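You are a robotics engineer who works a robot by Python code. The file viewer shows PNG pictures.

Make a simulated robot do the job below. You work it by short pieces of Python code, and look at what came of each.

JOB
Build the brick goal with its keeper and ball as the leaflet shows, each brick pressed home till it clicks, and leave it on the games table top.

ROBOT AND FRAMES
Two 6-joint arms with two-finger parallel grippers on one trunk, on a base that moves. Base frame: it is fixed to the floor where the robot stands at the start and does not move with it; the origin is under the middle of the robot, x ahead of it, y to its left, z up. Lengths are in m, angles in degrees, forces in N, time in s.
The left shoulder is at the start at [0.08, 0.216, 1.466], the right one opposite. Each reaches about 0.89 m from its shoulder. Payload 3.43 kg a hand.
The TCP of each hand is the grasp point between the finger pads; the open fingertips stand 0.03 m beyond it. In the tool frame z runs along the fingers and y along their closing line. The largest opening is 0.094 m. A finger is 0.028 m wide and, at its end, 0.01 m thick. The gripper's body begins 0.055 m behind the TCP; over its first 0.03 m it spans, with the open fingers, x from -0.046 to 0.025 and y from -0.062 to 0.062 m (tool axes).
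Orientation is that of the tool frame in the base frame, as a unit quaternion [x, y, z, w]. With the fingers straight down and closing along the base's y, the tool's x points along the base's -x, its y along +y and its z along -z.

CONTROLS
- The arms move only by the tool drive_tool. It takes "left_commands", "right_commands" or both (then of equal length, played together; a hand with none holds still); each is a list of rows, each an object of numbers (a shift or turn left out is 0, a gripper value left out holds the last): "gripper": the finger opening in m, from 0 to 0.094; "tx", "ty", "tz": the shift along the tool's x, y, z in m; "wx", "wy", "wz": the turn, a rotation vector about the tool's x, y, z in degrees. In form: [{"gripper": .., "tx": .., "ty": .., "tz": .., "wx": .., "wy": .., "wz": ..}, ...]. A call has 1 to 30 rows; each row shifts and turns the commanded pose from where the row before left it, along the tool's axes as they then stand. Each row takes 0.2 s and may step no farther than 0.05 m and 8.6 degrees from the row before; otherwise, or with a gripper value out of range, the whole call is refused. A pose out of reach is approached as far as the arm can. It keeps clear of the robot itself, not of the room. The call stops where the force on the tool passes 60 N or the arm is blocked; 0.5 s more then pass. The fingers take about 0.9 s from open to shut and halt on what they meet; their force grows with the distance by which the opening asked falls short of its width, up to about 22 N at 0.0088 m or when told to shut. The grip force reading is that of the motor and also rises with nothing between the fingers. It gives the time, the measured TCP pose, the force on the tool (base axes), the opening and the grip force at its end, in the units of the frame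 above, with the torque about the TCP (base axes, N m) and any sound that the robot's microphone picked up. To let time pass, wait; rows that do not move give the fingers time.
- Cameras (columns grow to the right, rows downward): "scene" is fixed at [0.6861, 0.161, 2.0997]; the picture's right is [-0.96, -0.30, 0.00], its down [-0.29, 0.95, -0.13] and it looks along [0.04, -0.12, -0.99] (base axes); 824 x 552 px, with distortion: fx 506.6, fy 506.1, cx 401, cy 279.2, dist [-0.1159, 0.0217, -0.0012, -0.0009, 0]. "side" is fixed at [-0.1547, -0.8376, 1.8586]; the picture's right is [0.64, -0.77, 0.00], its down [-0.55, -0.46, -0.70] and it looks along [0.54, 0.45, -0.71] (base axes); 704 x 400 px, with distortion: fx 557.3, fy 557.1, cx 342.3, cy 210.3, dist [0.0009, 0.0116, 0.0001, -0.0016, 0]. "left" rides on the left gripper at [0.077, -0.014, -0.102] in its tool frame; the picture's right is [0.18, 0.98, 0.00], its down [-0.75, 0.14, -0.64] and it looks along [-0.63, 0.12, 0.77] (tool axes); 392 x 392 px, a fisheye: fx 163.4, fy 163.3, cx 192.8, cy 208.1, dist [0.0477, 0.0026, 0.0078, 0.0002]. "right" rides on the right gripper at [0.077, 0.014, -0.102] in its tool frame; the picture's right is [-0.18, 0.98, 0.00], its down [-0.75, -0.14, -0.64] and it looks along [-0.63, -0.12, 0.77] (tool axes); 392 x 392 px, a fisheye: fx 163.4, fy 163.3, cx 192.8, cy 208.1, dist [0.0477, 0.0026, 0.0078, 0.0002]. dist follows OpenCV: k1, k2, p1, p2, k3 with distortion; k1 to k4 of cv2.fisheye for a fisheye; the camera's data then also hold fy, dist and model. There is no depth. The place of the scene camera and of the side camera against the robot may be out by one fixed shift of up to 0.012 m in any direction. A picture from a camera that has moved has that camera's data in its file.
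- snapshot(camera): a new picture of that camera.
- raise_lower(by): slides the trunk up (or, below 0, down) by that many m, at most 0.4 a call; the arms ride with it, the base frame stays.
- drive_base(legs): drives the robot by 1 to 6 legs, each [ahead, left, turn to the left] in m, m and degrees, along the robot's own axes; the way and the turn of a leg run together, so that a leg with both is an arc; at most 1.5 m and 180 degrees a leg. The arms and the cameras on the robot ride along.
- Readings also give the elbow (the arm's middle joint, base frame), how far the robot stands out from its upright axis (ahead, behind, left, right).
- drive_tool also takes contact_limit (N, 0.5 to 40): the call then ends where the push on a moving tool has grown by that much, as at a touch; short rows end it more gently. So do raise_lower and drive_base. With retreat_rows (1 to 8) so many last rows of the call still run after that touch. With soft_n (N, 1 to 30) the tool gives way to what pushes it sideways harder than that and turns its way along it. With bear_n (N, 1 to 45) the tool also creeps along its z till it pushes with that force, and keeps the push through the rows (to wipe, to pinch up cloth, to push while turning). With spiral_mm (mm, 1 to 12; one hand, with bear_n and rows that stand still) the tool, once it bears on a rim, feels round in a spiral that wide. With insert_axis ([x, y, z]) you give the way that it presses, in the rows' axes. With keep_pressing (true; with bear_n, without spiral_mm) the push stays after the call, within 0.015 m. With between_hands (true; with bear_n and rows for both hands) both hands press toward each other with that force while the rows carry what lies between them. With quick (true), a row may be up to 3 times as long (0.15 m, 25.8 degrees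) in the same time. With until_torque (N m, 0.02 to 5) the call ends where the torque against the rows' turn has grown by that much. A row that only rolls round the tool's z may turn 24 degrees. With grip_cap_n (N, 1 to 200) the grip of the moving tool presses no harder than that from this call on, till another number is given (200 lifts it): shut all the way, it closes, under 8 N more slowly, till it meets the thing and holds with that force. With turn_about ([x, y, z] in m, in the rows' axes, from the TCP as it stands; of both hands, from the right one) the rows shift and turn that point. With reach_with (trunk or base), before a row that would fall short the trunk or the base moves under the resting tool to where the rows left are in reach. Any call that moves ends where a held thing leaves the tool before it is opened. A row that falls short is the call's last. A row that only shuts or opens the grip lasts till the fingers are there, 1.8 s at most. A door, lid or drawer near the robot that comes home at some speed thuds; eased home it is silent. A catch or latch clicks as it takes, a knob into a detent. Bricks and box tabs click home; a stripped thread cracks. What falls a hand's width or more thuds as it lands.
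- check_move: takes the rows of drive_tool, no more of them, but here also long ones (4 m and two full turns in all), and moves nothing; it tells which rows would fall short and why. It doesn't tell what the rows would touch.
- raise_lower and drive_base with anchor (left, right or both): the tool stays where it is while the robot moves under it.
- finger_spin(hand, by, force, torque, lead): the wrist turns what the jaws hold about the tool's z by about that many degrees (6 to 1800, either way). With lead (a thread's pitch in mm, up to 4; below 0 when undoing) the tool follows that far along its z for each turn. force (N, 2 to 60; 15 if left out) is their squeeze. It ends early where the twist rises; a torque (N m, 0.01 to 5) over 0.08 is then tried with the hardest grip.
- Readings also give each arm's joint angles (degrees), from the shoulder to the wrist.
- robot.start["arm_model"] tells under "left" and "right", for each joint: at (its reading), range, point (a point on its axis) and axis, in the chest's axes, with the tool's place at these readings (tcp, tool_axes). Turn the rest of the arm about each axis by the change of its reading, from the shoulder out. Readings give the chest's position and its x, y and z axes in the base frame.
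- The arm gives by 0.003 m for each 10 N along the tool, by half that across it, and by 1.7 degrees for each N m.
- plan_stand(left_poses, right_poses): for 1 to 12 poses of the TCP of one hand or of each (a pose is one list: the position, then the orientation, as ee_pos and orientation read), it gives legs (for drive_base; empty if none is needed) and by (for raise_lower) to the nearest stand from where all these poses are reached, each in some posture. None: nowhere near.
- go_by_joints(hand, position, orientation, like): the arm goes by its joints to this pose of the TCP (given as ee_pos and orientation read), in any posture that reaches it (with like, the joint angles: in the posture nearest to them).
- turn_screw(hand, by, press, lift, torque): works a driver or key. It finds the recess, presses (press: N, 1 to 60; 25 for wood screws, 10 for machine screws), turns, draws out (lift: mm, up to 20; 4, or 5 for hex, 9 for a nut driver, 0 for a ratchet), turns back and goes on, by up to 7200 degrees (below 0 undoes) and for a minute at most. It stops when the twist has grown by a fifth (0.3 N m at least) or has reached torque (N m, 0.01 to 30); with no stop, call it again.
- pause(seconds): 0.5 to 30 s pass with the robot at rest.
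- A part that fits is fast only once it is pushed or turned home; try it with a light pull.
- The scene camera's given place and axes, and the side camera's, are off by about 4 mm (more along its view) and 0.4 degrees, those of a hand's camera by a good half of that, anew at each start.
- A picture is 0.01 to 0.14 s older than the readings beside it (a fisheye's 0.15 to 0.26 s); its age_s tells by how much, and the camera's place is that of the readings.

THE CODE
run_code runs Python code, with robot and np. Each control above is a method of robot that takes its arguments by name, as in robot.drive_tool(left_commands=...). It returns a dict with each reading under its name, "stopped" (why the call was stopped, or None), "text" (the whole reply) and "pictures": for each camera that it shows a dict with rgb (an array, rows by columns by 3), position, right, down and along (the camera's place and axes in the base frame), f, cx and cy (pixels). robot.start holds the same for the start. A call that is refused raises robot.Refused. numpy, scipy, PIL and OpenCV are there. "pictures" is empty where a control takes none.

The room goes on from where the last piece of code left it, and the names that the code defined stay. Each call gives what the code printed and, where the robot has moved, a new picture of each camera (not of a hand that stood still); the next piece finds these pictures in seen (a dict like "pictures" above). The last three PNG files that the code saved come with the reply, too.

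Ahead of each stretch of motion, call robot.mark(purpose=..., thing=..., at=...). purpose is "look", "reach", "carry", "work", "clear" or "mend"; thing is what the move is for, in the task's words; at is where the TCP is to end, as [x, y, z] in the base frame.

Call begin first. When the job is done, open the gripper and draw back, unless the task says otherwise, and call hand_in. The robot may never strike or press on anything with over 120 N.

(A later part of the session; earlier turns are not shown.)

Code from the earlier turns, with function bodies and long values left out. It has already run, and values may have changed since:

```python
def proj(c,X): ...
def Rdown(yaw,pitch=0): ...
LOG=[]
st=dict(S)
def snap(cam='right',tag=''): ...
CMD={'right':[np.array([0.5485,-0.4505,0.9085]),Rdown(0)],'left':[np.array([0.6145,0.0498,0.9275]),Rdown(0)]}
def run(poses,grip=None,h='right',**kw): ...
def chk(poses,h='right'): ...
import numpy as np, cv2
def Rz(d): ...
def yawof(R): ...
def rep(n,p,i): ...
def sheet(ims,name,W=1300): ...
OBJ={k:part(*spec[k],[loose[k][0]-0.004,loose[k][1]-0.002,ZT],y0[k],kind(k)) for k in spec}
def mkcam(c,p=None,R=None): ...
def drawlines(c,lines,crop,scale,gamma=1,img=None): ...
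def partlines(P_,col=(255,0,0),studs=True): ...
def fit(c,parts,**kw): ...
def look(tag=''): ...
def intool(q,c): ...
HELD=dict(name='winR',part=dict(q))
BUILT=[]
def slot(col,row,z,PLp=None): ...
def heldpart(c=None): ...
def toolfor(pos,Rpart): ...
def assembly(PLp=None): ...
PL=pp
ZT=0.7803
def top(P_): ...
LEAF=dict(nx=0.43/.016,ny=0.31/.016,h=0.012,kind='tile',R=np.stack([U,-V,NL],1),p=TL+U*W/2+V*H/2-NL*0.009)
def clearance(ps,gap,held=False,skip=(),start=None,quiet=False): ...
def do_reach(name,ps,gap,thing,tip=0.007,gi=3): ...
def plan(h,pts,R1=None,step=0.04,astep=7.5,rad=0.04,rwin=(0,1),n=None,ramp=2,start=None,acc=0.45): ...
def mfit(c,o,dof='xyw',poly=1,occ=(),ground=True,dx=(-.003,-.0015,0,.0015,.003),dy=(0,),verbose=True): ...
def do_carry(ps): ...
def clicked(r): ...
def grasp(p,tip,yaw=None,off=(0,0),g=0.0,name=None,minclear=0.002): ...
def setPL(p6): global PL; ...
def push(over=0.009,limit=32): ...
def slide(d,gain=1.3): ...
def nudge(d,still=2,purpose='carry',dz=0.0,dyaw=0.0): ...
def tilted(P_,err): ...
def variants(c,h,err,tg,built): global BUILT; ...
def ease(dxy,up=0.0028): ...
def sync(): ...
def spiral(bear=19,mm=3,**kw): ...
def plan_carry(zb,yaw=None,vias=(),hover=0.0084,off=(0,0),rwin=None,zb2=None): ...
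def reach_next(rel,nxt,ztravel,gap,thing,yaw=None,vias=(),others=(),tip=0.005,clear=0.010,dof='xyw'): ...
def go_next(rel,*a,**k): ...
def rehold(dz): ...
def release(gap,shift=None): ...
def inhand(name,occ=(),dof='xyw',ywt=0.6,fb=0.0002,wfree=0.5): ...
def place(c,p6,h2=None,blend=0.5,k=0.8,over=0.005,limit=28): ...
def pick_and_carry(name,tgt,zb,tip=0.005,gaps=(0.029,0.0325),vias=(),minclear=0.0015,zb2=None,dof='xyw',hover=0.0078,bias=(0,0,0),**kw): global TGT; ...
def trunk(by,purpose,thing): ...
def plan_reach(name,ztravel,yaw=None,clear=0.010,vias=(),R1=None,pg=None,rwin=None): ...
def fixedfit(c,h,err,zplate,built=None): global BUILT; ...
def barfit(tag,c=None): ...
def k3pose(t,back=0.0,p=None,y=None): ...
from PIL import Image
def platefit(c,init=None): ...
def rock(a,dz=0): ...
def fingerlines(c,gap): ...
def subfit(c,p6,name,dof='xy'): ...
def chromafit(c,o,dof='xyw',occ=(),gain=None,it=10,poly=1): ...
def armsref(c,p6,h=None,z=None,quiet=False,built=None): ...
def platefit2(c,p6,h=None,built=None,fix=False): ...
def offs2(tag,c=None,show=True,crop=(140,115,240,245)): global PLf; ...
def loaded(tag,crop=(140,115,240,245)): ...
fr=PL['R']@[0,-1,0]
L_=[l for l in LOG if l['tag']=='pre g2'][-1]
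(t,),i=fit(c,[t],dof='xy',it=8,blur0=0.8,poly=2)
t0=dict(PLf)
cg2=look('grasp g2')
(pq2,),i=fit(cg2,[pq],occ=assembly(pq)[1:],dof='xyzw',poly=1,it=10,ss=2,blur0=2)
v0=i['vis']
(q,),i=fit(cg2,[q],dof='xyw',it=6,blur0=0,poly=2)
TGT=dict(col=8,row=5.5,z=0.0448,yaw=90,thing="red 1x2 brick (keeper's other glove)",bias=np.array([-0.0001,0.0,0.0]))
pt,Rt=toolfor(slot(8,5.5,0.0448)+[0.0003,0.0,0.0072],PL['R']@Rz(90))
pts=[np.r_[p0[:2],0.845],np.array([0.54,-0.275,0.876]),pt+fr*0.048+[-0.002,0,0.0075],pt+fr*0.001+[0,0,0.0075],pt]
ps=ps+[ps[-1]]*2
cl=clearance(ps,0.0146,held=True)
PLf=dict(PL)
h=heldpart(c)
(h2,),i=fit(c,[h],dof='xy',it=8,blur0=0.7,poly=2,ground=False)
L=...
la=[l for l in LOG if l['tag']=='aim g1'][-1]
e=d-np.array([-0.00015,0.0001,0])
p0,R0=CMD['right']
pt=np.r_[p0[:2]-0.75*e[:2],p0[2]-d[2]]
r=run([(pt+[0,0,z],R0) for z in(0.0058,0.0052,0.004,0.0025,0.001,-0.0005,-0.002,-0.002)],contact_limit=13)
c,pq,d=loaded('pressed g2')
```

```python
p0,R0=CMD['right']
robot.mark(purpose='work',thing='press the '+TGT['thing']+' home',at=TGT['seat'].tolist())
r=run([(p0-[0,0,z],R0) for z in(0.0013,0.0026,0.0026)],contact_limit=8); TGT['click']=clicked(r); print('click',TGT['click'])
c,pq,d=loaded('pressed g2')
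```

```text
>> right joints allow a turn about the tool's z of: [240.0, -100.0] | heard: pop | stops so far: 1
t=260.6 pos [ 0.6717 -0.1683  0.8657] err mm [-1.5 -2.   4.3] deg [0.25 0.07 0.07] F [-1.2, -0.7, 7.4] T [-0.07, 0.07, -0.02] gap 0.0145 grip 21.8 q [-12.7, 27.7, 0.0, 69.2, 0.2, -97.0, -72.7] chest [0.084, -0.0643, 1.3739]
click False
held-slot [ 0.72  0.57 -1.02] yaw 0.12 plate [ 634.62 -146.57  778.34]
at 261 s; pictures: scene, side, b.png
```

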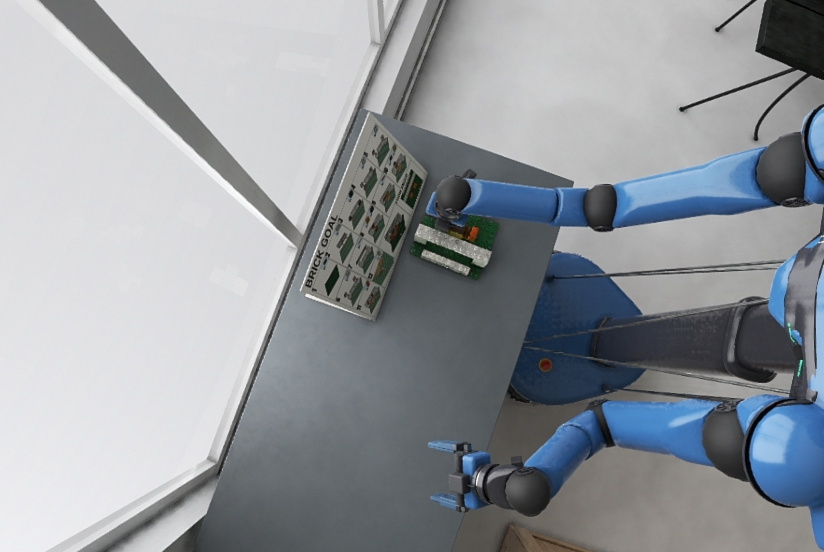

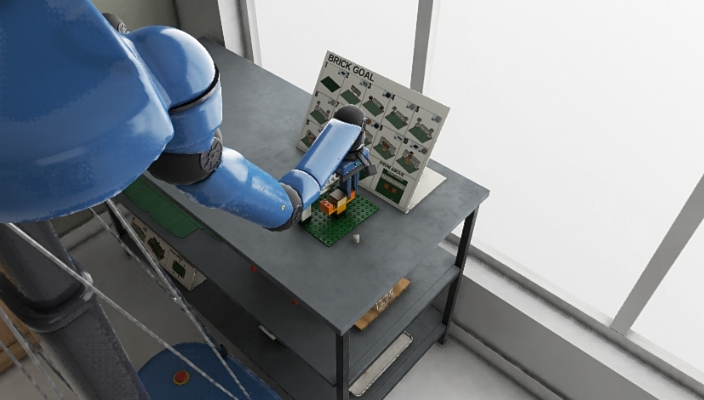

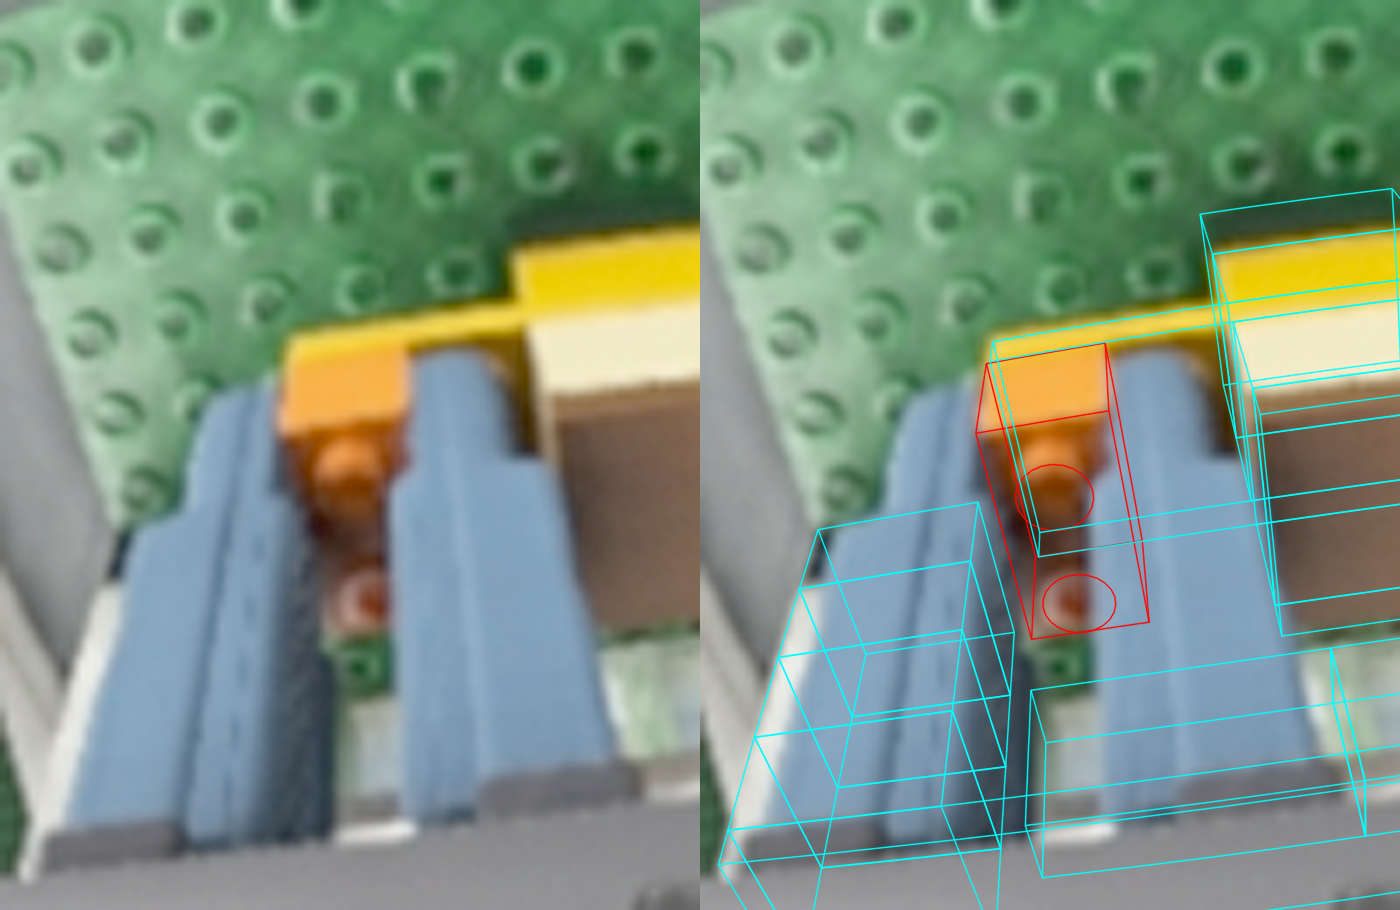

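```python
cpop=c; pqpop=pq
LL=[l for l in LOG if l['tag'] in('preplace g2','aim g2','pressed g2')]; print([l['tag'] for l in LL])
def towerfit(c,pq,h,names,dof='xyzv'):
    A_=assembly(pq); nm=[b['name'] for b in BUILT]; idx=[nm.index(n)+1 for n in names]
    parts=[A_[j] for j in idx]; oc=([h] if h is not None else [])+[A_[j] for j in range(1,len(A_)) if j not in idx]
    qs,i=fit(c,parts,occ=oc,dof=dof,it=10,blur0=0.8,poly=1,ground=False,pivot=slot(5.5,5.5,0.0448,pq),axes=pq['R'],bgpoly=2)
    return i
cams=[]
for l in LL:
    p_=l['cmd'][0] if 'cmd' in l else None
    cams.append(l)
ca_=mkcam(LL[1],*LL[1]['cmd']); pqa=platefit2(ca_,pqpop)
for nm_,(cc,pp_) in dict(aim=(ca_,pqa),pop=(cpop,pqpop)).items():
    h=heldpart(cc)
    for names in(['arms','tan','tile','g1'],['g1'],['org'],['tan','tile']):
        for dof in(['x','xz','xv'] if len(names)==4 else ['x']):
            i=towerfit(cc,pp_,h,names,dof); print(nm_,names,dof,i['tot'].round(2),round(i['mean'],1))
ims=[]
for cc,pp_ in((ca_,pqa),(cpop,pqpop)):
    L=[]
    for P_ in assembly(pp_)[-6:]: L+=partlines(P_,(0,255,255),studs=False)
    ims.append(np.hstack([drawlines(cc,[],(170,130,300,210),7,.55),drawlines(cc,L,(170,130,300,210),7,.55)]))
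Image.fromarray(np.vstack(ims)).save('a.png')
```

```text
['preplace g2', 'aim g2', 'pressed g2', 'pressed g2']
aim ['arms', 'tan', 'tile', 'g1'] x [-0.28  0.    0.    0.    0.    0.  ] 4.4
aim ['arms', 'tan', 'tile', 'g1'] xz [-0.2   0.    0.75  0.    0.    0.  ] 4.2
aim ['arms', 'tan', 'tile', 'g1'] xv [-0.25  0.    0.    0.   -0.28  0.  ] 4.3
aim ['g1'] x [-0.21  0.    0.    0.    0.    0.  ] 3.0
aim ['org'] x [-0.31  0.    0.    0.    0.    0.  ] 2.1
aim ['tan', 'tile'] x [-0.67  0.    0.    0.    0.    0.  ] 4.0
pop ['arms', 'tan', 'tile', 'g1'] x [1.02 0.   0.   0.   0.   0.  ] 5.4
pop ['arms', 'tan', 'tile', 'g1'] xz [1.19 0.   1.53 0.   0.   0.  ] 4.9
pop ['arms', 'tan', 'tile', 'g1'] xv [0.72 0.   0.   0.   2.16 0.  ] 4.8
pop ['g1'] x [1.19 0.   0.   0.   0.   0.  ] 3.9
pop ['org'] x [0.23 0.   0.   0.   0.   0.  ] 2.3
pop ['tan', 'tile'] x [-1.45  0.    0.    0.    0.    0.  ] 5.3
at 261 s; pictures: a.png
```

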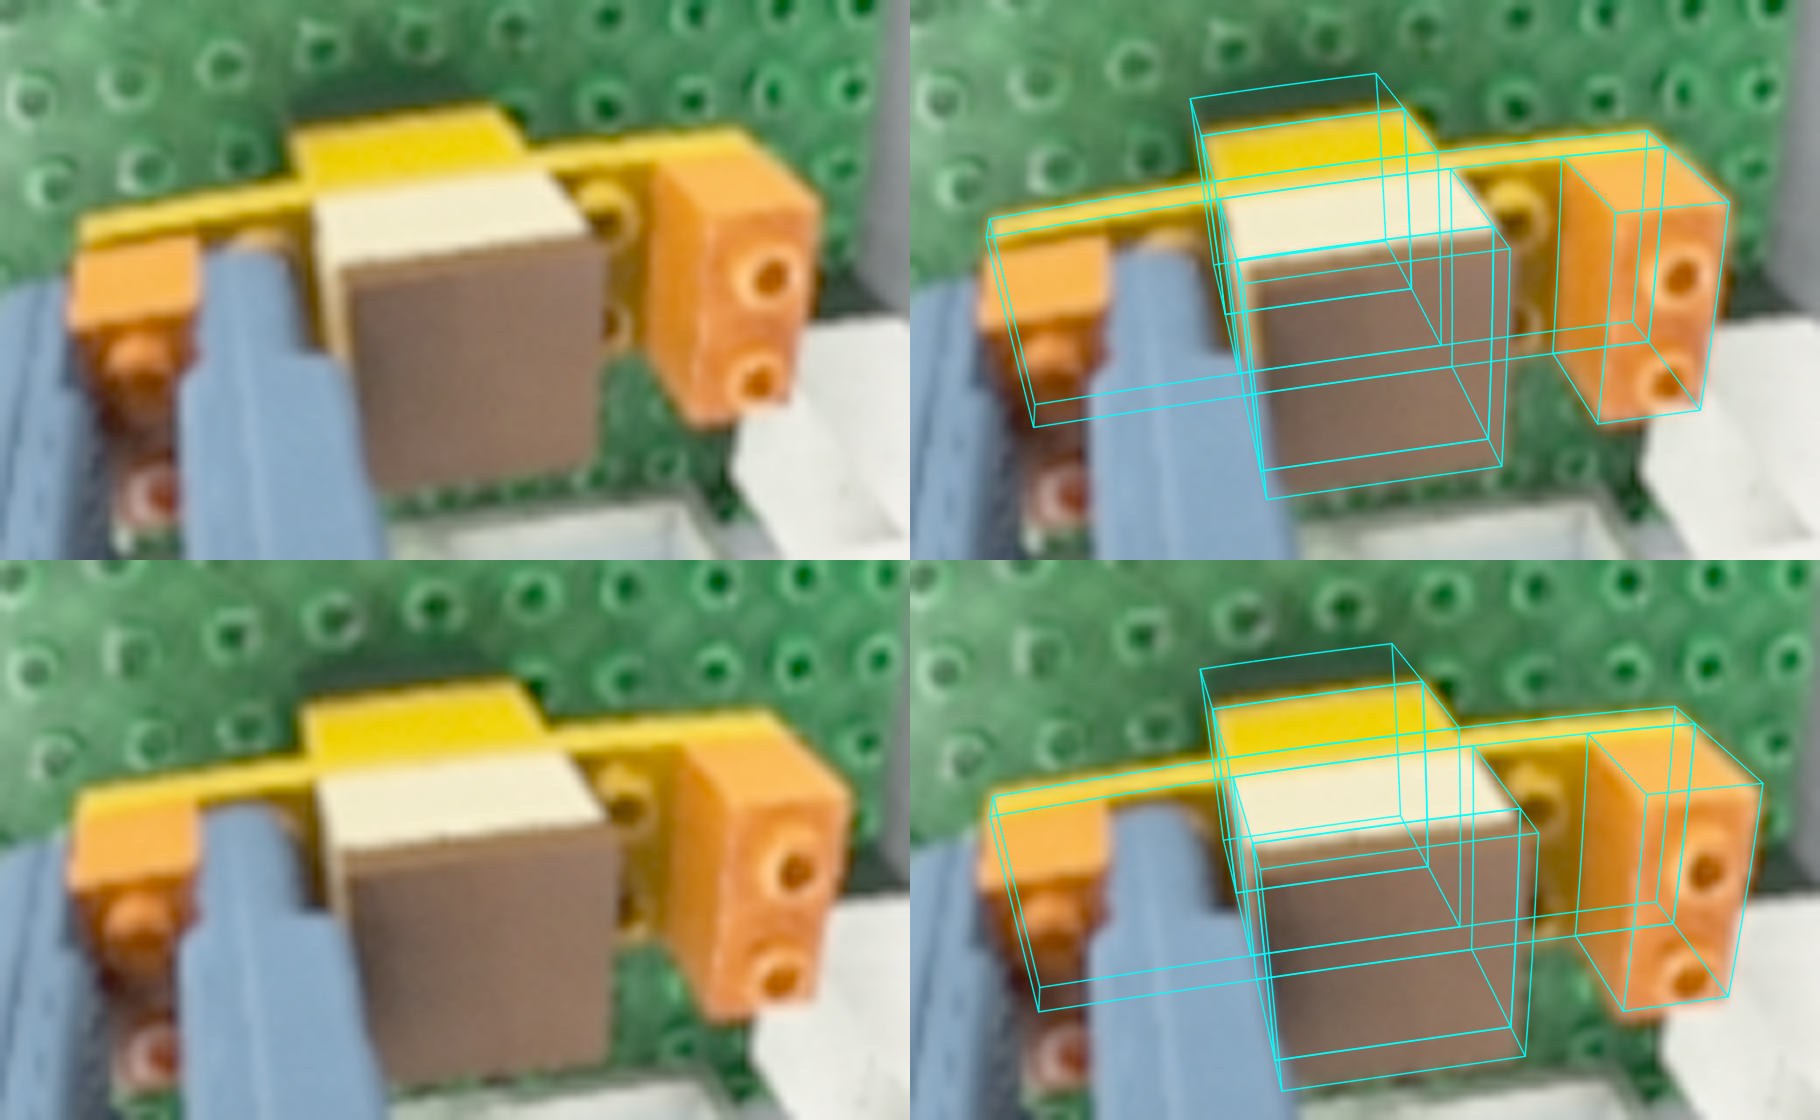

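```python
p0,R0=CMD['right']; pu=p0+[0,0,0.0033]
robot.mark(purpose='mend',thing="keeper's body joint and second glove: let go to press both gloves evenly",at=pu.tolist())
r=run([(pu,R0),(pu,R0)],grip={1:0.0195})
BUILT.append(dict(name='g2',part=OBJ.pop('g2'),**TGT))
PL=dict(pqpop); PL['p']=np.array([0.635,-0.1464,0.7787]); PLf=dict(PL)
ctr=slot(5.5,5.5,0.0684); pc=ctr+[0.0014,0,0.03+0.0058]; print(pc)
Rc=Rdown(yawof(PL['R'])+90)
pts=[pu+[0.0003,0,0.031],np.r_[pc[:2],pu[2]+0.031],pc]
ps=plan('right',pts,Rc,rad=0.008,step=0.03,acc=0.3); ps=ps+[ps[-1]]*2; print(len(ps),[(p*1000).round(1).tolist() for p,_ in ps])
k=next(i for i,(p,_) in enumerate(ps) if p[2]>pu[2]+0.029); print(k)
clearance([tuple(CMD['right'])],0.0195); clearance(ps[:k+2],0.0195); clearance(ps[k+1:],0.04,start=ps[k]); clearance(ps[k+1:],0.071,start=ps[k]); chk(ps)
```

```text
>> right joints allow a turn about the tool's z of: [240.0, -100.0] | stops so far: 1
t=261.5 pos [ 0.6718 -0.1684  0.8653] err mm [-1.4 -2.1  0.6] deg [0.25 0.07 0.07] F [-0.9, -0.3, 0.0] T [0.01, -0.02, 0.02] gap 0.0194 grip 0.0 q [-12.7, 27.5, 0.0, 69.5, 0.2, -97.1, -72.7] chest [0.0846, -0.0658, 1.3732]
[ 0.6351 -0.1623  0.8893]
8 [[673.3, -166.3, 875.9], [673.2, -166.3, 890.3], [665.9, -165.5, 895.7], [649.2, -163.8, 895.7], [637.1, -162.6, 894.8], [635.1, -162.3, 889.3], [635.1, -162.3, 889.3], [635.1, -162.3, 889.3]]
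2
clear mm: [('b_arms', 0.4), ('b_g2', 1.5), ('b_tan', 4.0), ('b_tile', 4.0), ('b_org', 7.9), ('b_w4', 18.6)]
clear mm: [('b_arms', 1.2), ('b_g2', 1.5), ('b_tile', 3.4), ('b_tan', 4.0), ('b_org', 8.6), ('b_bar', 18.2)]
clear mm: [('b_tile', 4.6), ('b_g2', 5.8), ('b_tan', 6.4), ('b_g1', 6.7), ('b_bar', 17.9), ('b_w4', 18.7)]
clear mm: [('b_g1', 5.8), ('b_g2', 5.8), ('b_tile', 10.1), ('b_tan', 12.1), ('b_bar', 17.9), ('b_w4', 18.2)]
8 rows: every row is in reach
at 262 s; pictures: scene, right, side
```

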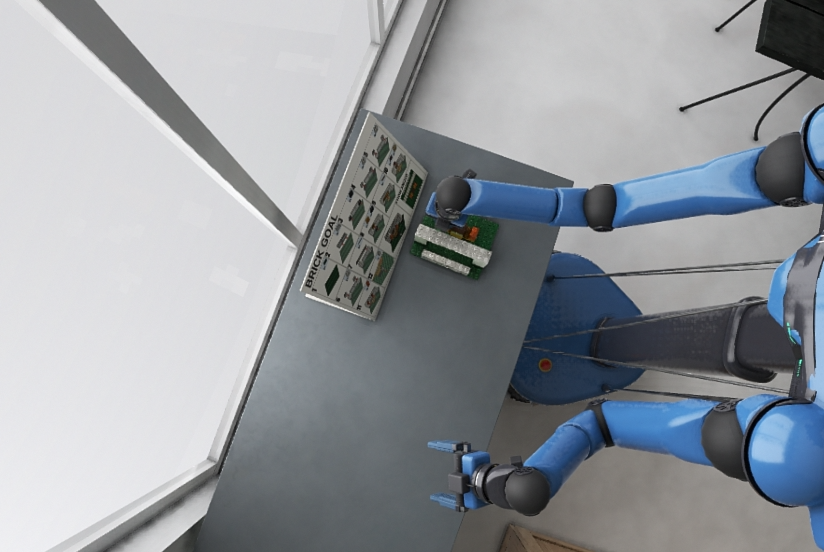

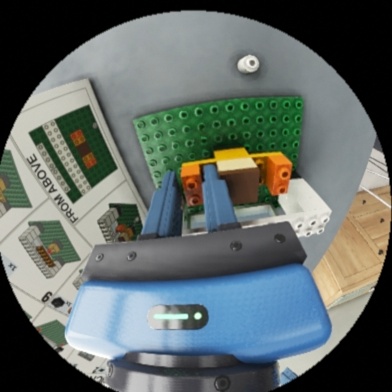

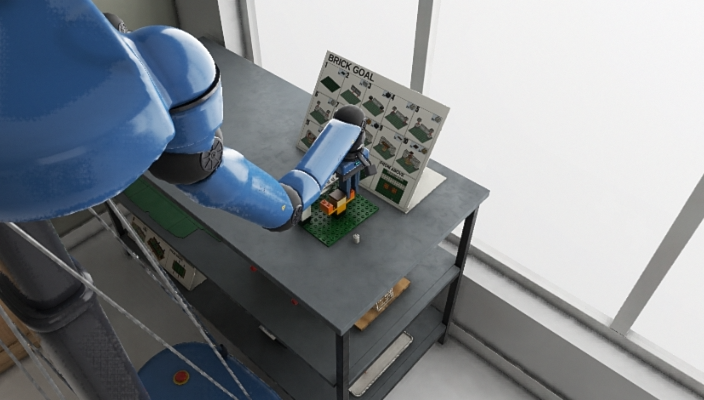

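```python
robot.mark(purpose='mend',thing="press both gloves and the keeper's body home together",at=(ctr+[0,0,0.03]).tolist())
r=run(ps,{k:0.071},contact_limit=None) if False else run(ps,{k:0.071})
c=look('over gloves'); A_=assembly(PLf)
(pq,),i=fit(c,A_[:1],occ=A_[1:],dof='xyzw',poly=2,it=10,ss=2,blur0=1.5); rep('plate',pq,i); PLf=pq
print('TCP-centre',((c['tcp']-slot(5.5,5.5,0.0684,pq))*1000).round(2))
for names in(['arms','tan','tile','g1','g2'],):
    for dof in('x','xv','xzv'):
        i=towerfit(c,pq,None,names,dof); print(names,dof,i['tot'].round(2),round(i['mean'],1))
L=fingerlines(c,0.071)
for P_ in assembly(pq)[-7:]: L+=partlines(P_,(0,255,255),studs=P_['ny']==1)
Image.fromarray(np.vstack([drawlines(c,[],(115,125,275,225),9,.55),drawlines(c,L,(115,125,275,225),9,.55)])).save('a.png')
```

```text
>> right joints allow a turn about the tool's z of: [240.0, -100.0] | stops so far: 1
t=263.2 pos [ 0.6356 -0.1639  0.8902] err mm [ 0.5 -1.6  0.9] deg [ 0.24 -0.09  0.19] F [0.0, 0.0, 0.8] T [0.03, -0.03, 0.0] gap 0.0705 grip 0.1 q [-14.1, 21.6, 0.0, 83.3, 0.2, -104.7, -71.2] chest [0.0848, -0.0657, 1.3733]
pose err [ 1.1  -1.07  0.65  0.22 -0.03  0.23]
plate p [ 633.51 -146.95  779.63] yaw -5.12 tilt [0. 0.] res 5.04 sd [0.06 0.05 0.17 0.04] last 0.0
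TCP-centre [ 2.98  0.54 34.87]
['arms', 'tan', 'tile', 'g1', 'g2'] x [0.83 0.   0.   0.   0.   0.  ] 6.2
['arms', 'tan', 'tile', 'g1', 'g2'] xv [0.58 0.   0.   0.   1.37 0.  ] 6.0
['arms', 'tan', 'tile', 'g1', 'g2'] xzv [0.62 0.   1.15 0.   1.27 0.  ] 5.8
at 263 s; pictures: scene, right, side, a.png
```

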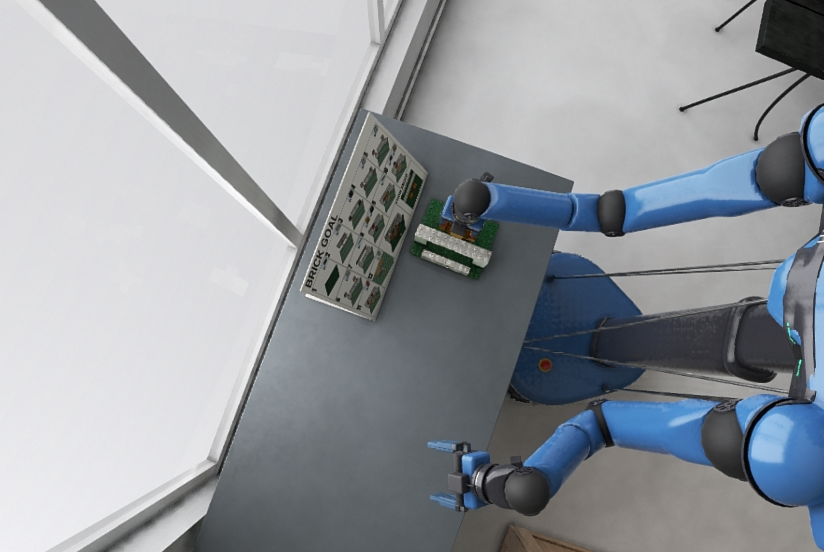

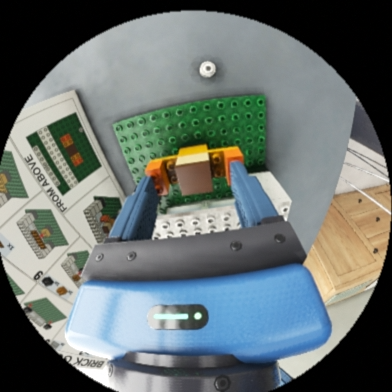

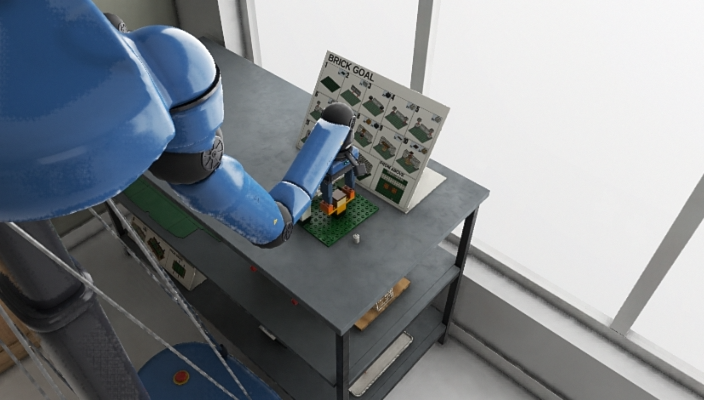

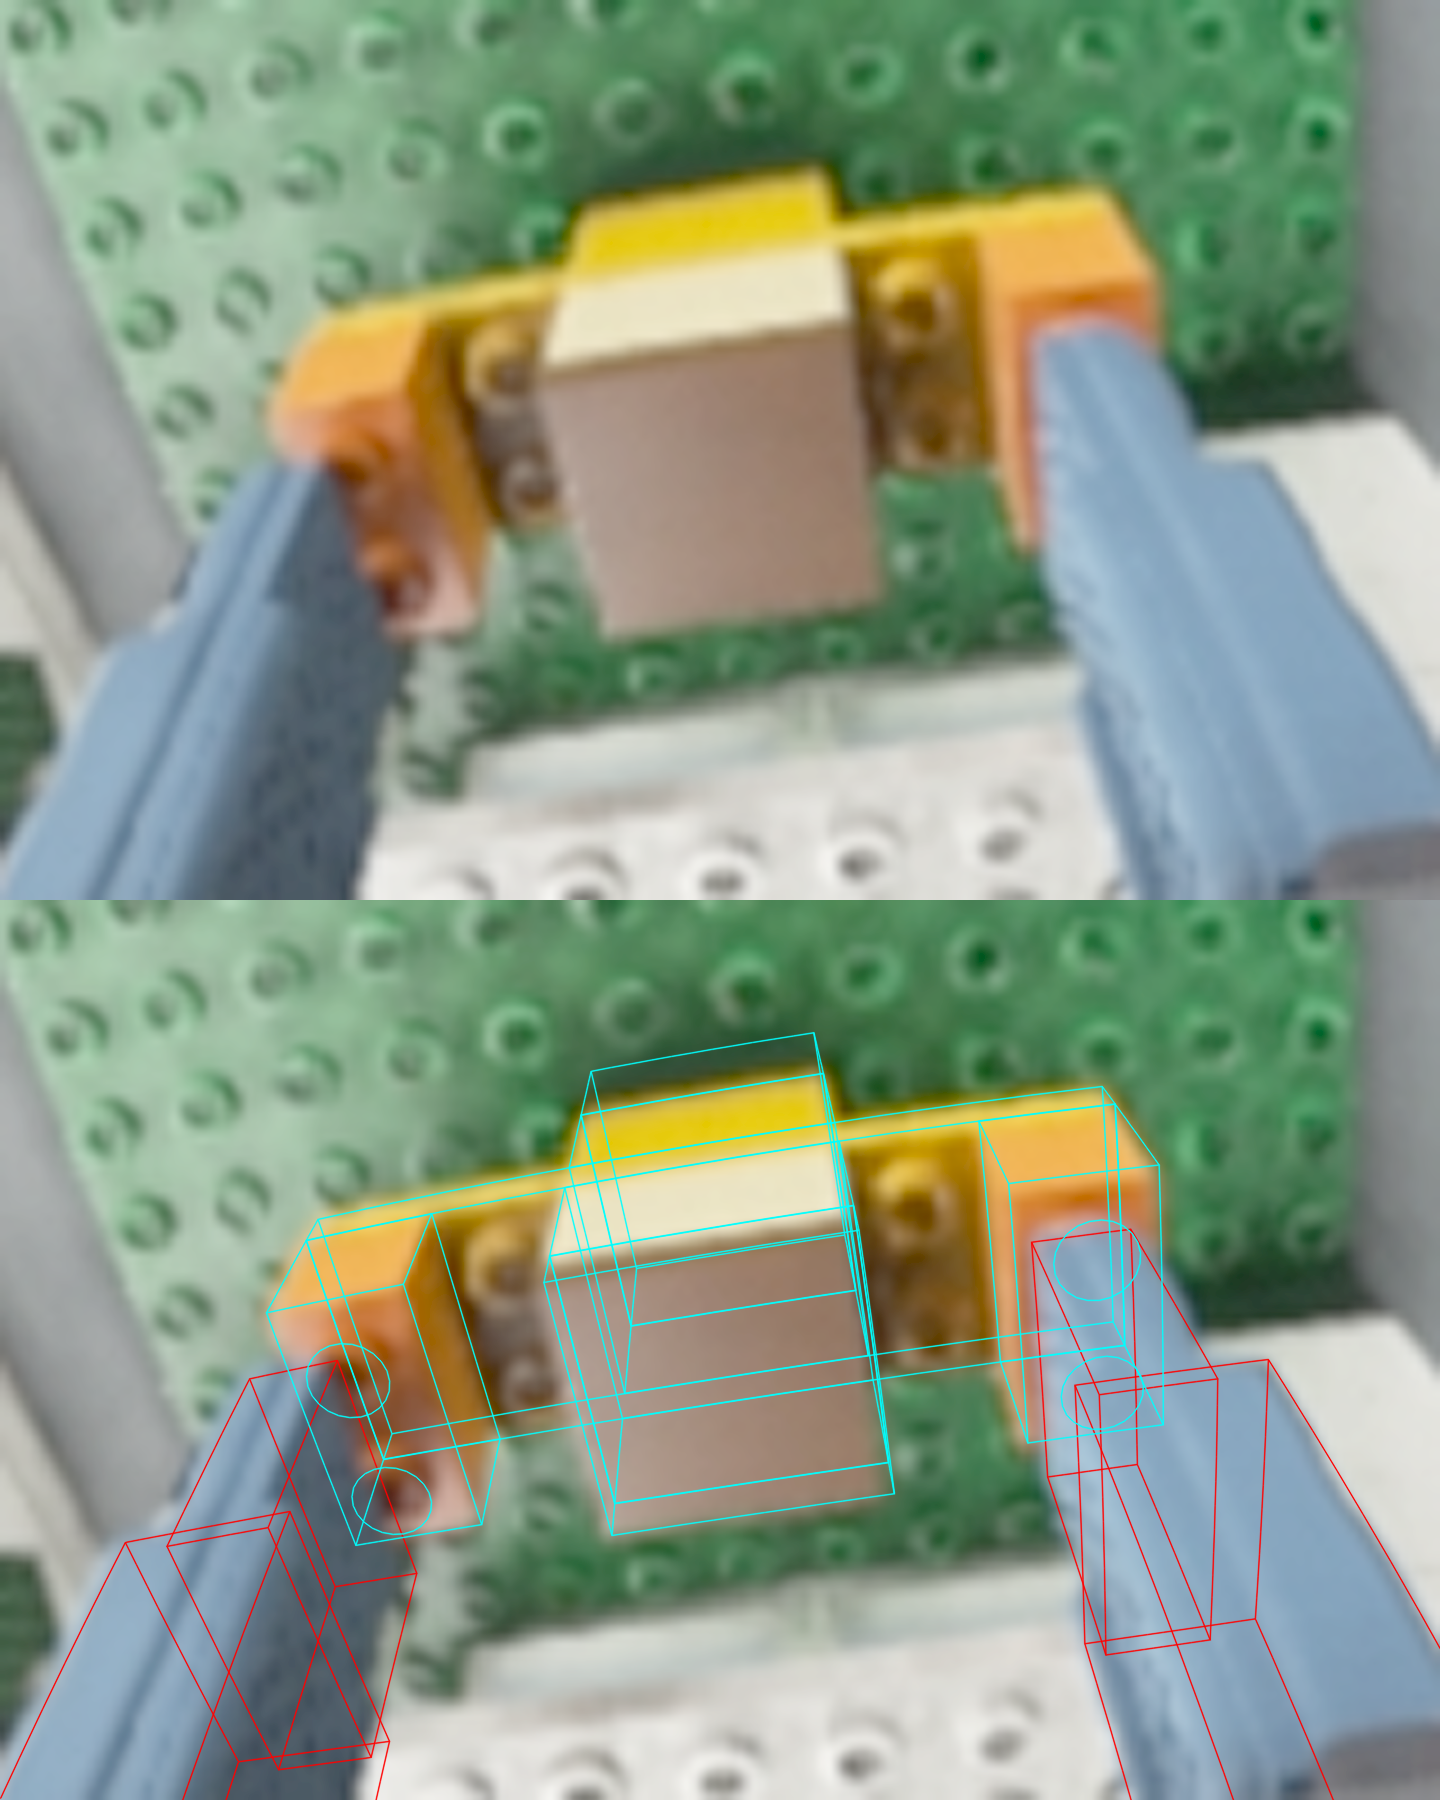

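```python
p0,R0=CMD['right']; z0=p0[2]-0.0049; x1=p0[0]-0.0021; x2=p0[0]-0.0029; y1=p0[1]-0.0003
ps=[([x1,y1,z0+0.004]),([x1,y1,z0+0.0028]),([x1,y1,z0+0.0012]),([(x1+x2)/2,y1,z0-0.0005]),([x2,y1,z0-0.0025]),([x2,y1,z0-0.005]),([x2,y1,z0-0.0075]),([x2,y1,z0-0.0095]),([x2,y1,z0-0.0095])]
ps=[(np.array(p),R0) for p in ps]
robot.mark(purpose='mend',thing="press both gloves and the keeper's body home together",at=[x2,y1,z0])
r=run(ps,contact_limit=28); print([l for l in r['text'].split('\n') if 'heard' in l], r['stopped'])
def towerlook(tag,gap=0.071):
    global PLf
    L_=snap('right',tag); p,R=CMD['right']; F=np.array(st['right_contact_force'])
    c=mkcam(L_,p+[0,0,max(F[2],0)/2300],R); A_=assembly(PLf)
    (pq,),i=fit(c,A_[:1],occ=A_[1:],dof='xyzw',poly=2,it=12,ss=2,blur0=2); rep('plate',pq,i); PLf=pq
    print('TCP-centre',((c['tcp']-slot(5.5,5.5,0.0684,pq))*1000).round(2))
    for dof in('x','xv','xzv'):
        i=towerfit(c,pq,None,['arms','tan','tile','g1','g2'],dof); print(dof,i['tot'].round(2),round(i['mean'],1))
    L=[]
    for P_ in assembly(pq)[-7:]: L+=partlines(P_,(0,255,255),studs=False)
    Image.fromarray(np.vstack([drawlines(c,[],(115,125,275,225),9,.55),drawlines(c,L,(115,125,275,225),9,.55)])).save('a.png')
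    return c,pq
c,pq=towerlook('both gloves pressed')
```

```text
>> right joints allow a turn about the tool's z of: [240.0, -100.0] | heard: click, click | stops so far: 1
t=265.2 pos [ 0.6318 -0.1648  0.8847] err mm [-0.4 -2.2  9.8] deg [ 0.16 -0.17  0.03] F [-3.0, -1.3, 19.3] T [-0.12, 0.3, 0.04] gap 0.0712 grip 1.6 q [-14.2, 21.0, 0.0, 82.9, 0.1, -103.8, -71.2] chest [0.0837, -0.0653, 1.3731]
['heard: click, click'] None
plate p [ 634.69 -146.64  778.94] yaw -5.12 tilt [0. 0.] res 5.08 sd [0.06 0.05 0.16 0.04] last 0.0
TCP-centre [-1.1  -0.07 29.55]
x [0.16 0.   0.   0.   0.   0.  ] 5.6
xv [0.09 0.   0.   0.   0.22 0.  ] 5.6
xzv [0.09 0.   1.07 0.   0.12 0.  ] 5.5
at 265 s; pictures: scene, right, side, a.png
```

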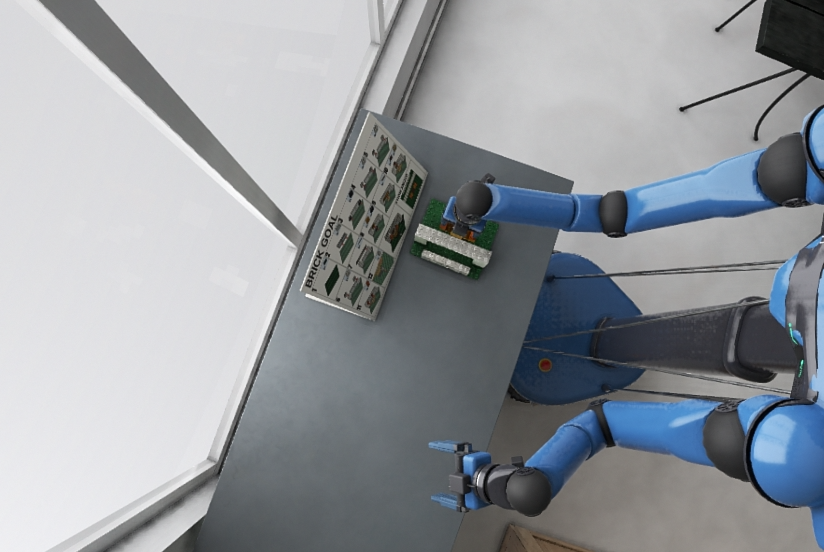

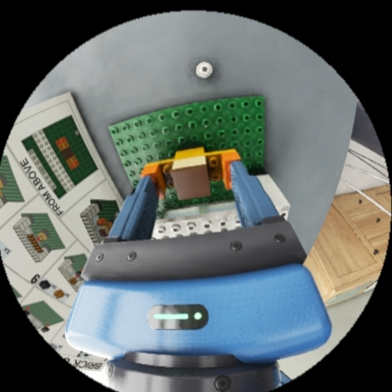

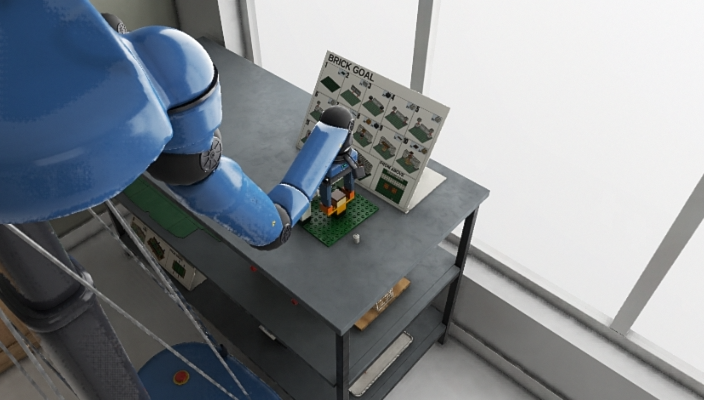

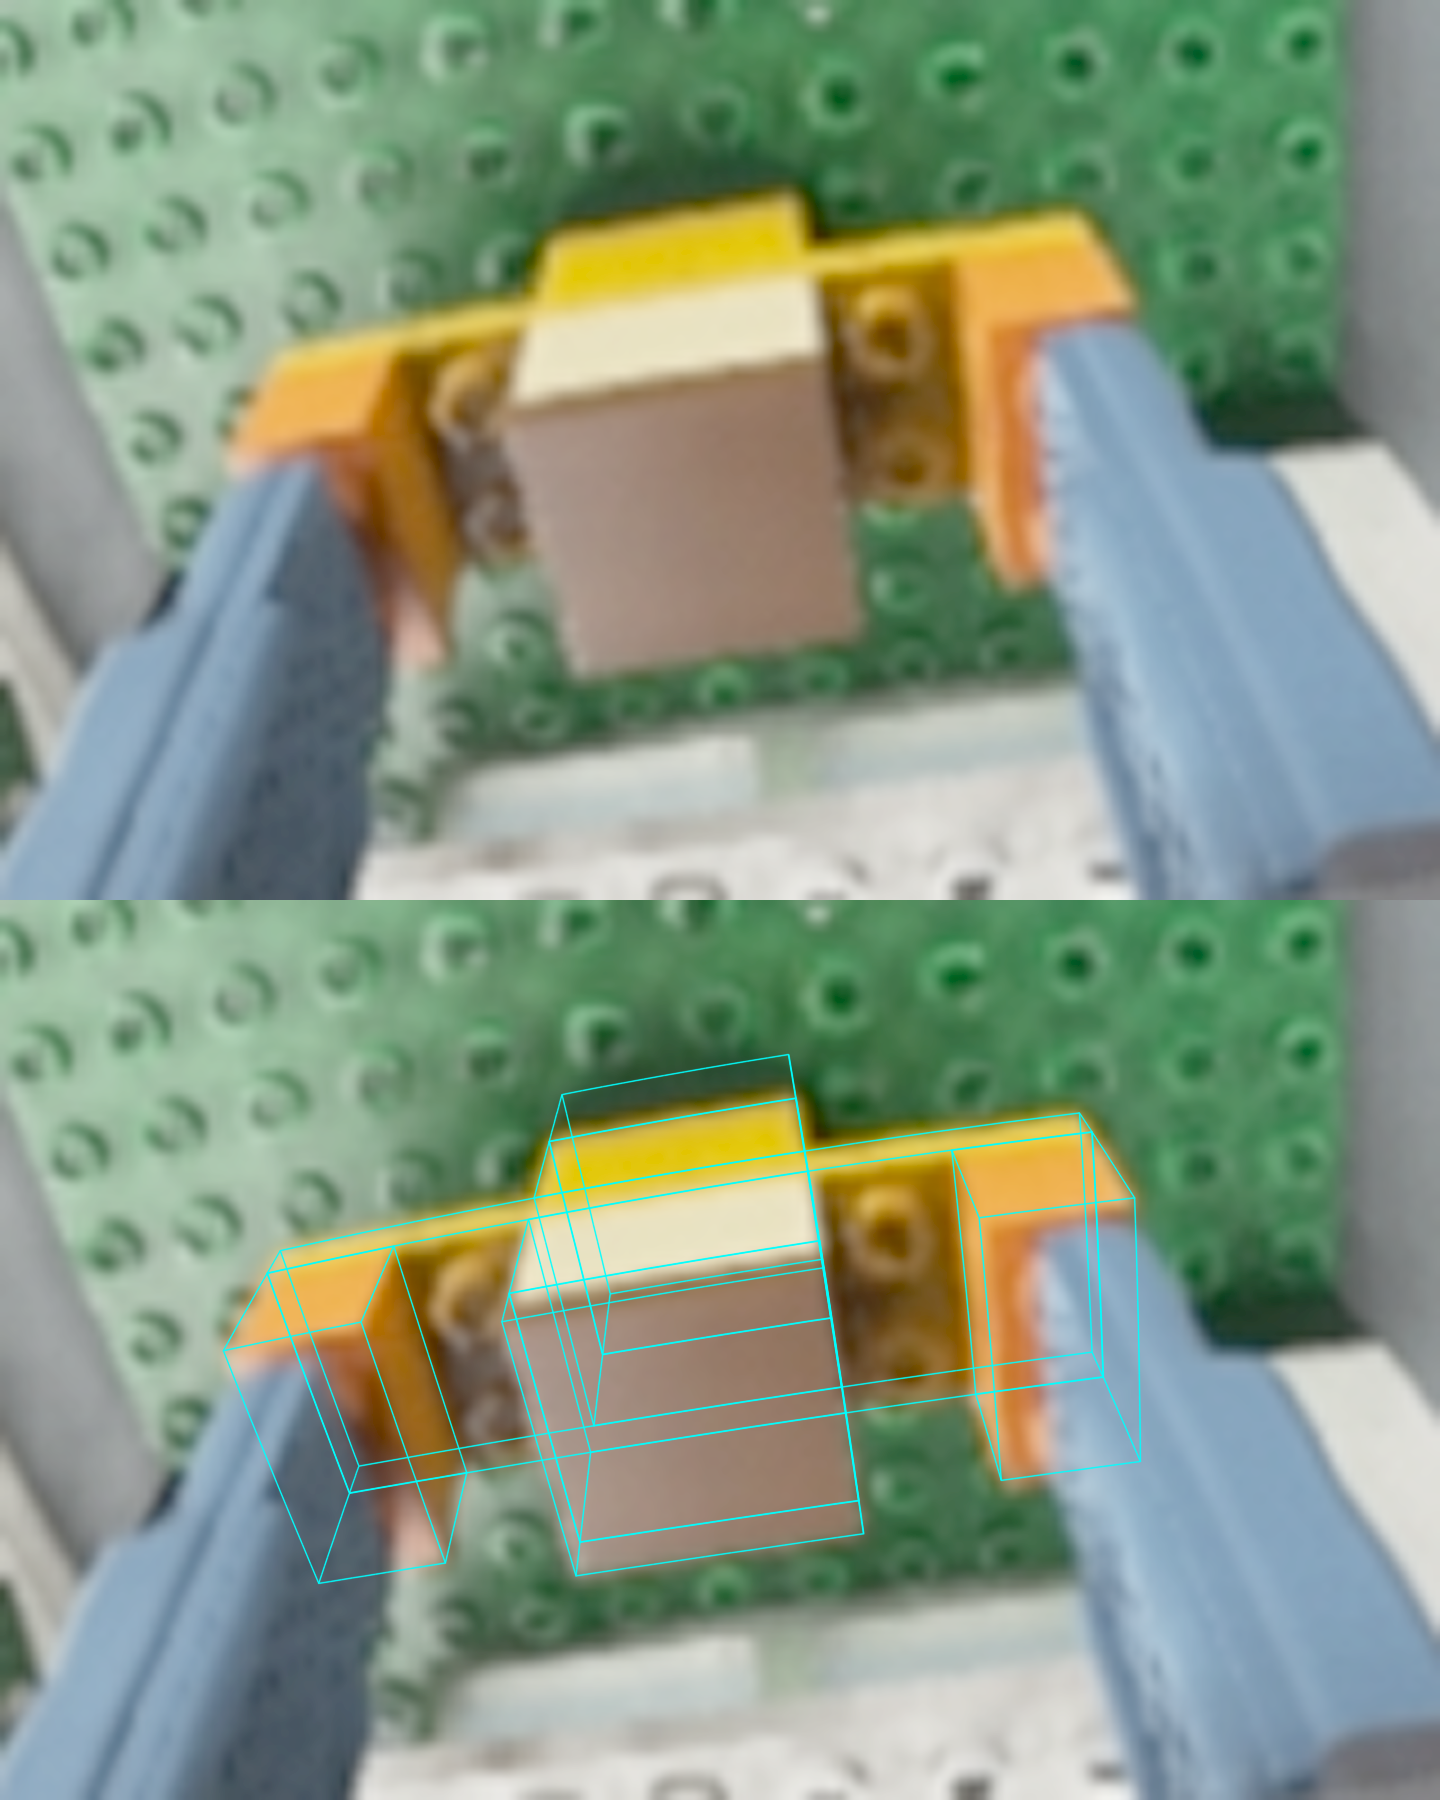

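```python
print({k:OBJ['ball'][k] for k in('nx','ny','h','kind')})
b=dict(OBJ['ball']); b['p']=np.array([0.5945,-0.259,pq['p'][2]])
(b,),i=fit(c,[b],dof='xy',it=12,blur0=2.5,poly=1); rep('ball',b,i); OBJ['ball']=b
PL=dict(pq); b['p'][2]=ZT; b['R']=Rz(85)
p0,R0=CMD['right']; pg=np.r_[b['p'][:2],0.7790+top(b)+0.008+0.03]
ps=[(p0+[0,0,0.006],R0),(p0+[0,0,0.014],R0)]
pts=[p0+[0,-0.002,0.022],p0+[-0.008,-0.04,0.020],pg+[0.003,0.008,0.022],pg]
ps+=plan('right',pts,Rdown(85),rad=0.012,step=0.034,acc=0.38,start=ps[-1]); ps=ps+[ps[-1]]*2; print(len(ps),[(p*1000).round(0).tolist() for p,_ in ps])
cl=clearance(ps[2:],0.071,start=ps[1]); cl2=clearance(ps[6:],0.032,start=ps[5]); assert min(cl,cl2)>0.003
do_reach('ball',ps,0.032,'white round brick (ball)',tip=0.0055,gi=5)
cb=look('pre ball'); A_=assembly(PLf)
(pq,),i=fit(cb,A_[:1],occ=A_[1:]+[b],dof='xyzw',poly=2,it=10,ss=2,blur0=1.5); rep('plate',pq,i); v0=i['vis']
t=dict(b); t['p']=np.r_[b['p'][:2],pq['p'][2]]
(t,),i=fit(cb,[t],dof='xy',it=12,blur0=2.0,poly=1); rep('ball',t,i)
sheet([i['vis'],v0],'a.png',900)
```

```text
{'nx': 1, 'ny': 1, 'h': 0.0192, 'kind': 'round'}
ball p [ 593.91 -258.09  778.94] yaw 0.0 tilt [0. 0.] res 3.44 sd [0.08 0.09] last 0.01
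11 [[632.0, -163.0, 881.0], [632.0, -163.0, 889.0], [631.0, -168.0, 896.0], [627.0, -187.0, 896.0], [620.0, -209.0, 890.0], [608.0, -231.0, 875.0], [598.0, -248.0, 862.0], [595.0, -256.0, 847.0], [594.0, -258.0, 841.0], [594.0, -258.0, 841.0], [594.0, -258.0, 841.0]]
clear mm: [('b_g1', 5.7), ('b_g2', 5.7), ('b_tile', 15.8), ('b_tan', 16.8), ('b_bar', 18.4), ('b_arms', 24.9)]
clear mm: [('ball', 10.5), ('plate', 29.3), ('b_tan', 41.9), ('b_tile', 41.9), ('b_g1', 42.0), ('b_arms', 43.1)]
  >> right joints allow a turn about the tool's z of: [250.0, -90.0] | stops so far: 1
t=267.5 pos [ 0.5922 -0.2584  0.8409] err mm [-1.7 -0.3  0.3] deg [ 0.18  0.32 -0.19] F [-0.5, 0.4, -0.1] T [0.03, -0.01, 0.01] gap 0.0326 grip 0.0 q [-3.1, 11.8, 0.0, 88.7, 0.1, -100.7, -81.8] chest [0.0859, -0.0654, 1.3726]
pose err [-1.29 -0.16  0.75  0.12  0.32 -0.14]
plate p [ 634.4  -147.29  779.53] yaw -4.29 tilt [0. 0.] res 5.78 sd [0.2  0.24 0.25 0.12] last 0.01
ball p [ 594.52 -258.94  779.53] yaw 85.0 tilt [0. 0.] res 3.21 sd [0.07 0.08] last 0.01
at 268 s; pictures: scene, right, side, a.png
```

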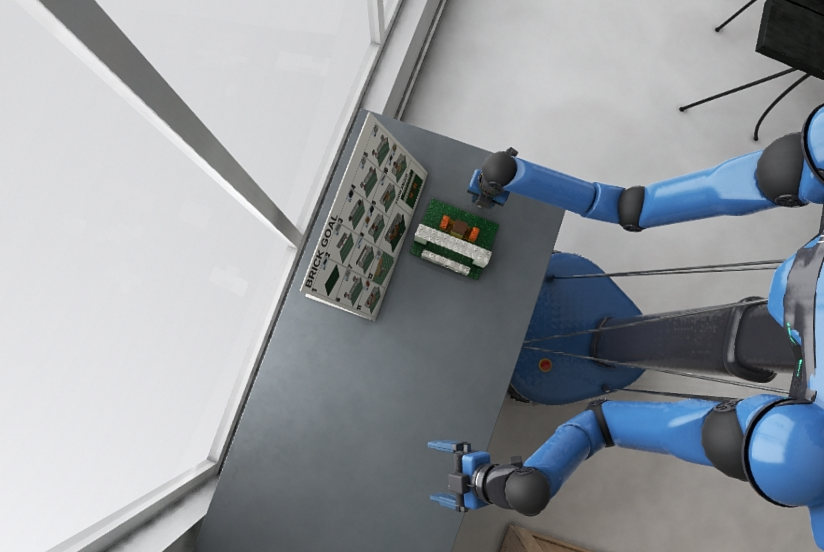

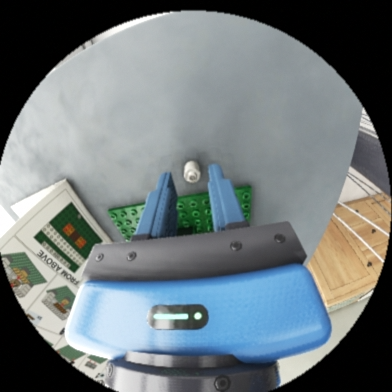

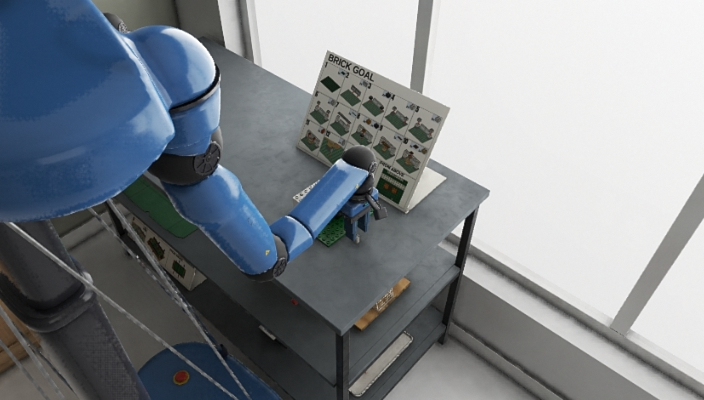

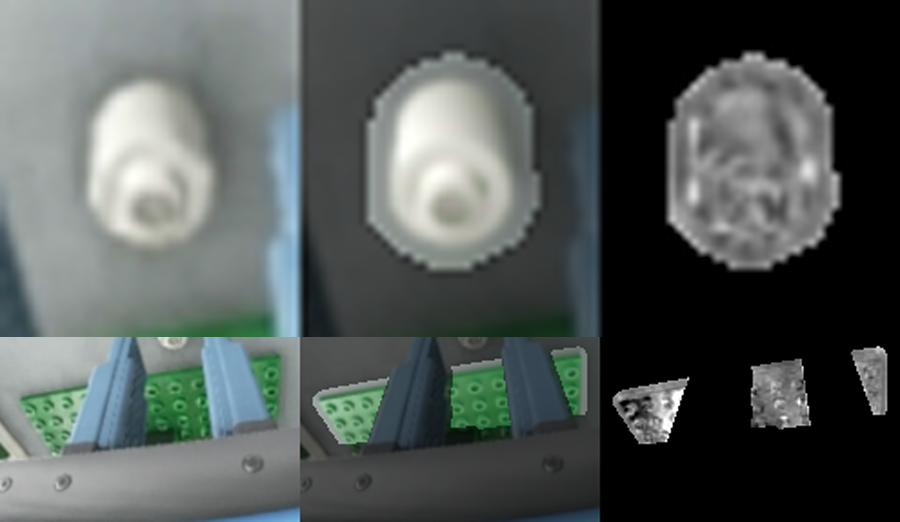

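```python
ballfit=t; pqb=pq
print([ (k,l['tag']) for k,l in enumerate(LOG) if l['cam']=='right'][-45:])
def rect(c,u0,u1,v0,v1,res=0.0002):
    us=np.arange(u0,u1,res); vs=np.arange(v1,v0,-res); U,V=np.meshgrid(us,vs)
    X=LEAF['p']+(np.c_[U.ravel(),V.ravel(),np.full(U.size,0.008)])@LEAF['R'].T
    uv=proj(c,X).astype(np.float32)
    return cv2.remap(c['rgb'],uv[:,0].reshape(U.shape),uv[:,1].reshape(U.shape),cv2.INTER_CUBIC)
ims=[]
for tg in('preplace g2','aim g2','pressed org'):
    l=[l for l in LOG if l['tag']==tg][-1]; im=rect(l,-0.14,0.22,-0.155,-0.035,0.00022); ims.append((255*(im/255.)**0.6).astype(np.uint8))
Image.fromarray(np.vstack(ims)).save('a.png')
```

```text
[(92, 'preplace k3'), (93, 'aim k3'), (94, 'touch k3'), (95, 'pressed k3'), (96, 're-aim k3'), (97, 'pressed k3'), (98, 'pressed k3'), (99, 'pressed k3'), (100, 'pre org'), (101, 'grasp org'), (102, 'preplace org'), (103, 'aim org'), (104, 'pressed org'), (105, 'pre arms'), (106, 'around arms'), (107, 'touch arms'), (108, 'grasp arms'), (109, 'preplace arms'), (110, 'aim arms'), (111, 'pressed arms'), (112, 'pre tan'), (113, 'grasp tan'), (114, 'preplace tan'), (115, 'aim tan'), (116, 'pressed tan'), (117, 'pre tile'), (118, 'grasp tile'), (119, 'preplace tile'), (120, 'aim tile'), (121, 'pressed tile'), (122, 'pre g1'), (123, 'grasp g1'), (124, 'preplace g1'), (125, 'aim g1'), (126, 'pressed g1'), (127, 'pressed g1'), (128, 'pre g2'), (129, 'grasp g2'), (130, 'preplace g2'), (131, 'aim g2'), (132, 'pressed g2'), (133, 'pressed g2'), (134, 'over gloves'), (135, 'both gloves pressed'), (136, 'pre ball')]
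at 268 s; pictures: a.png
```

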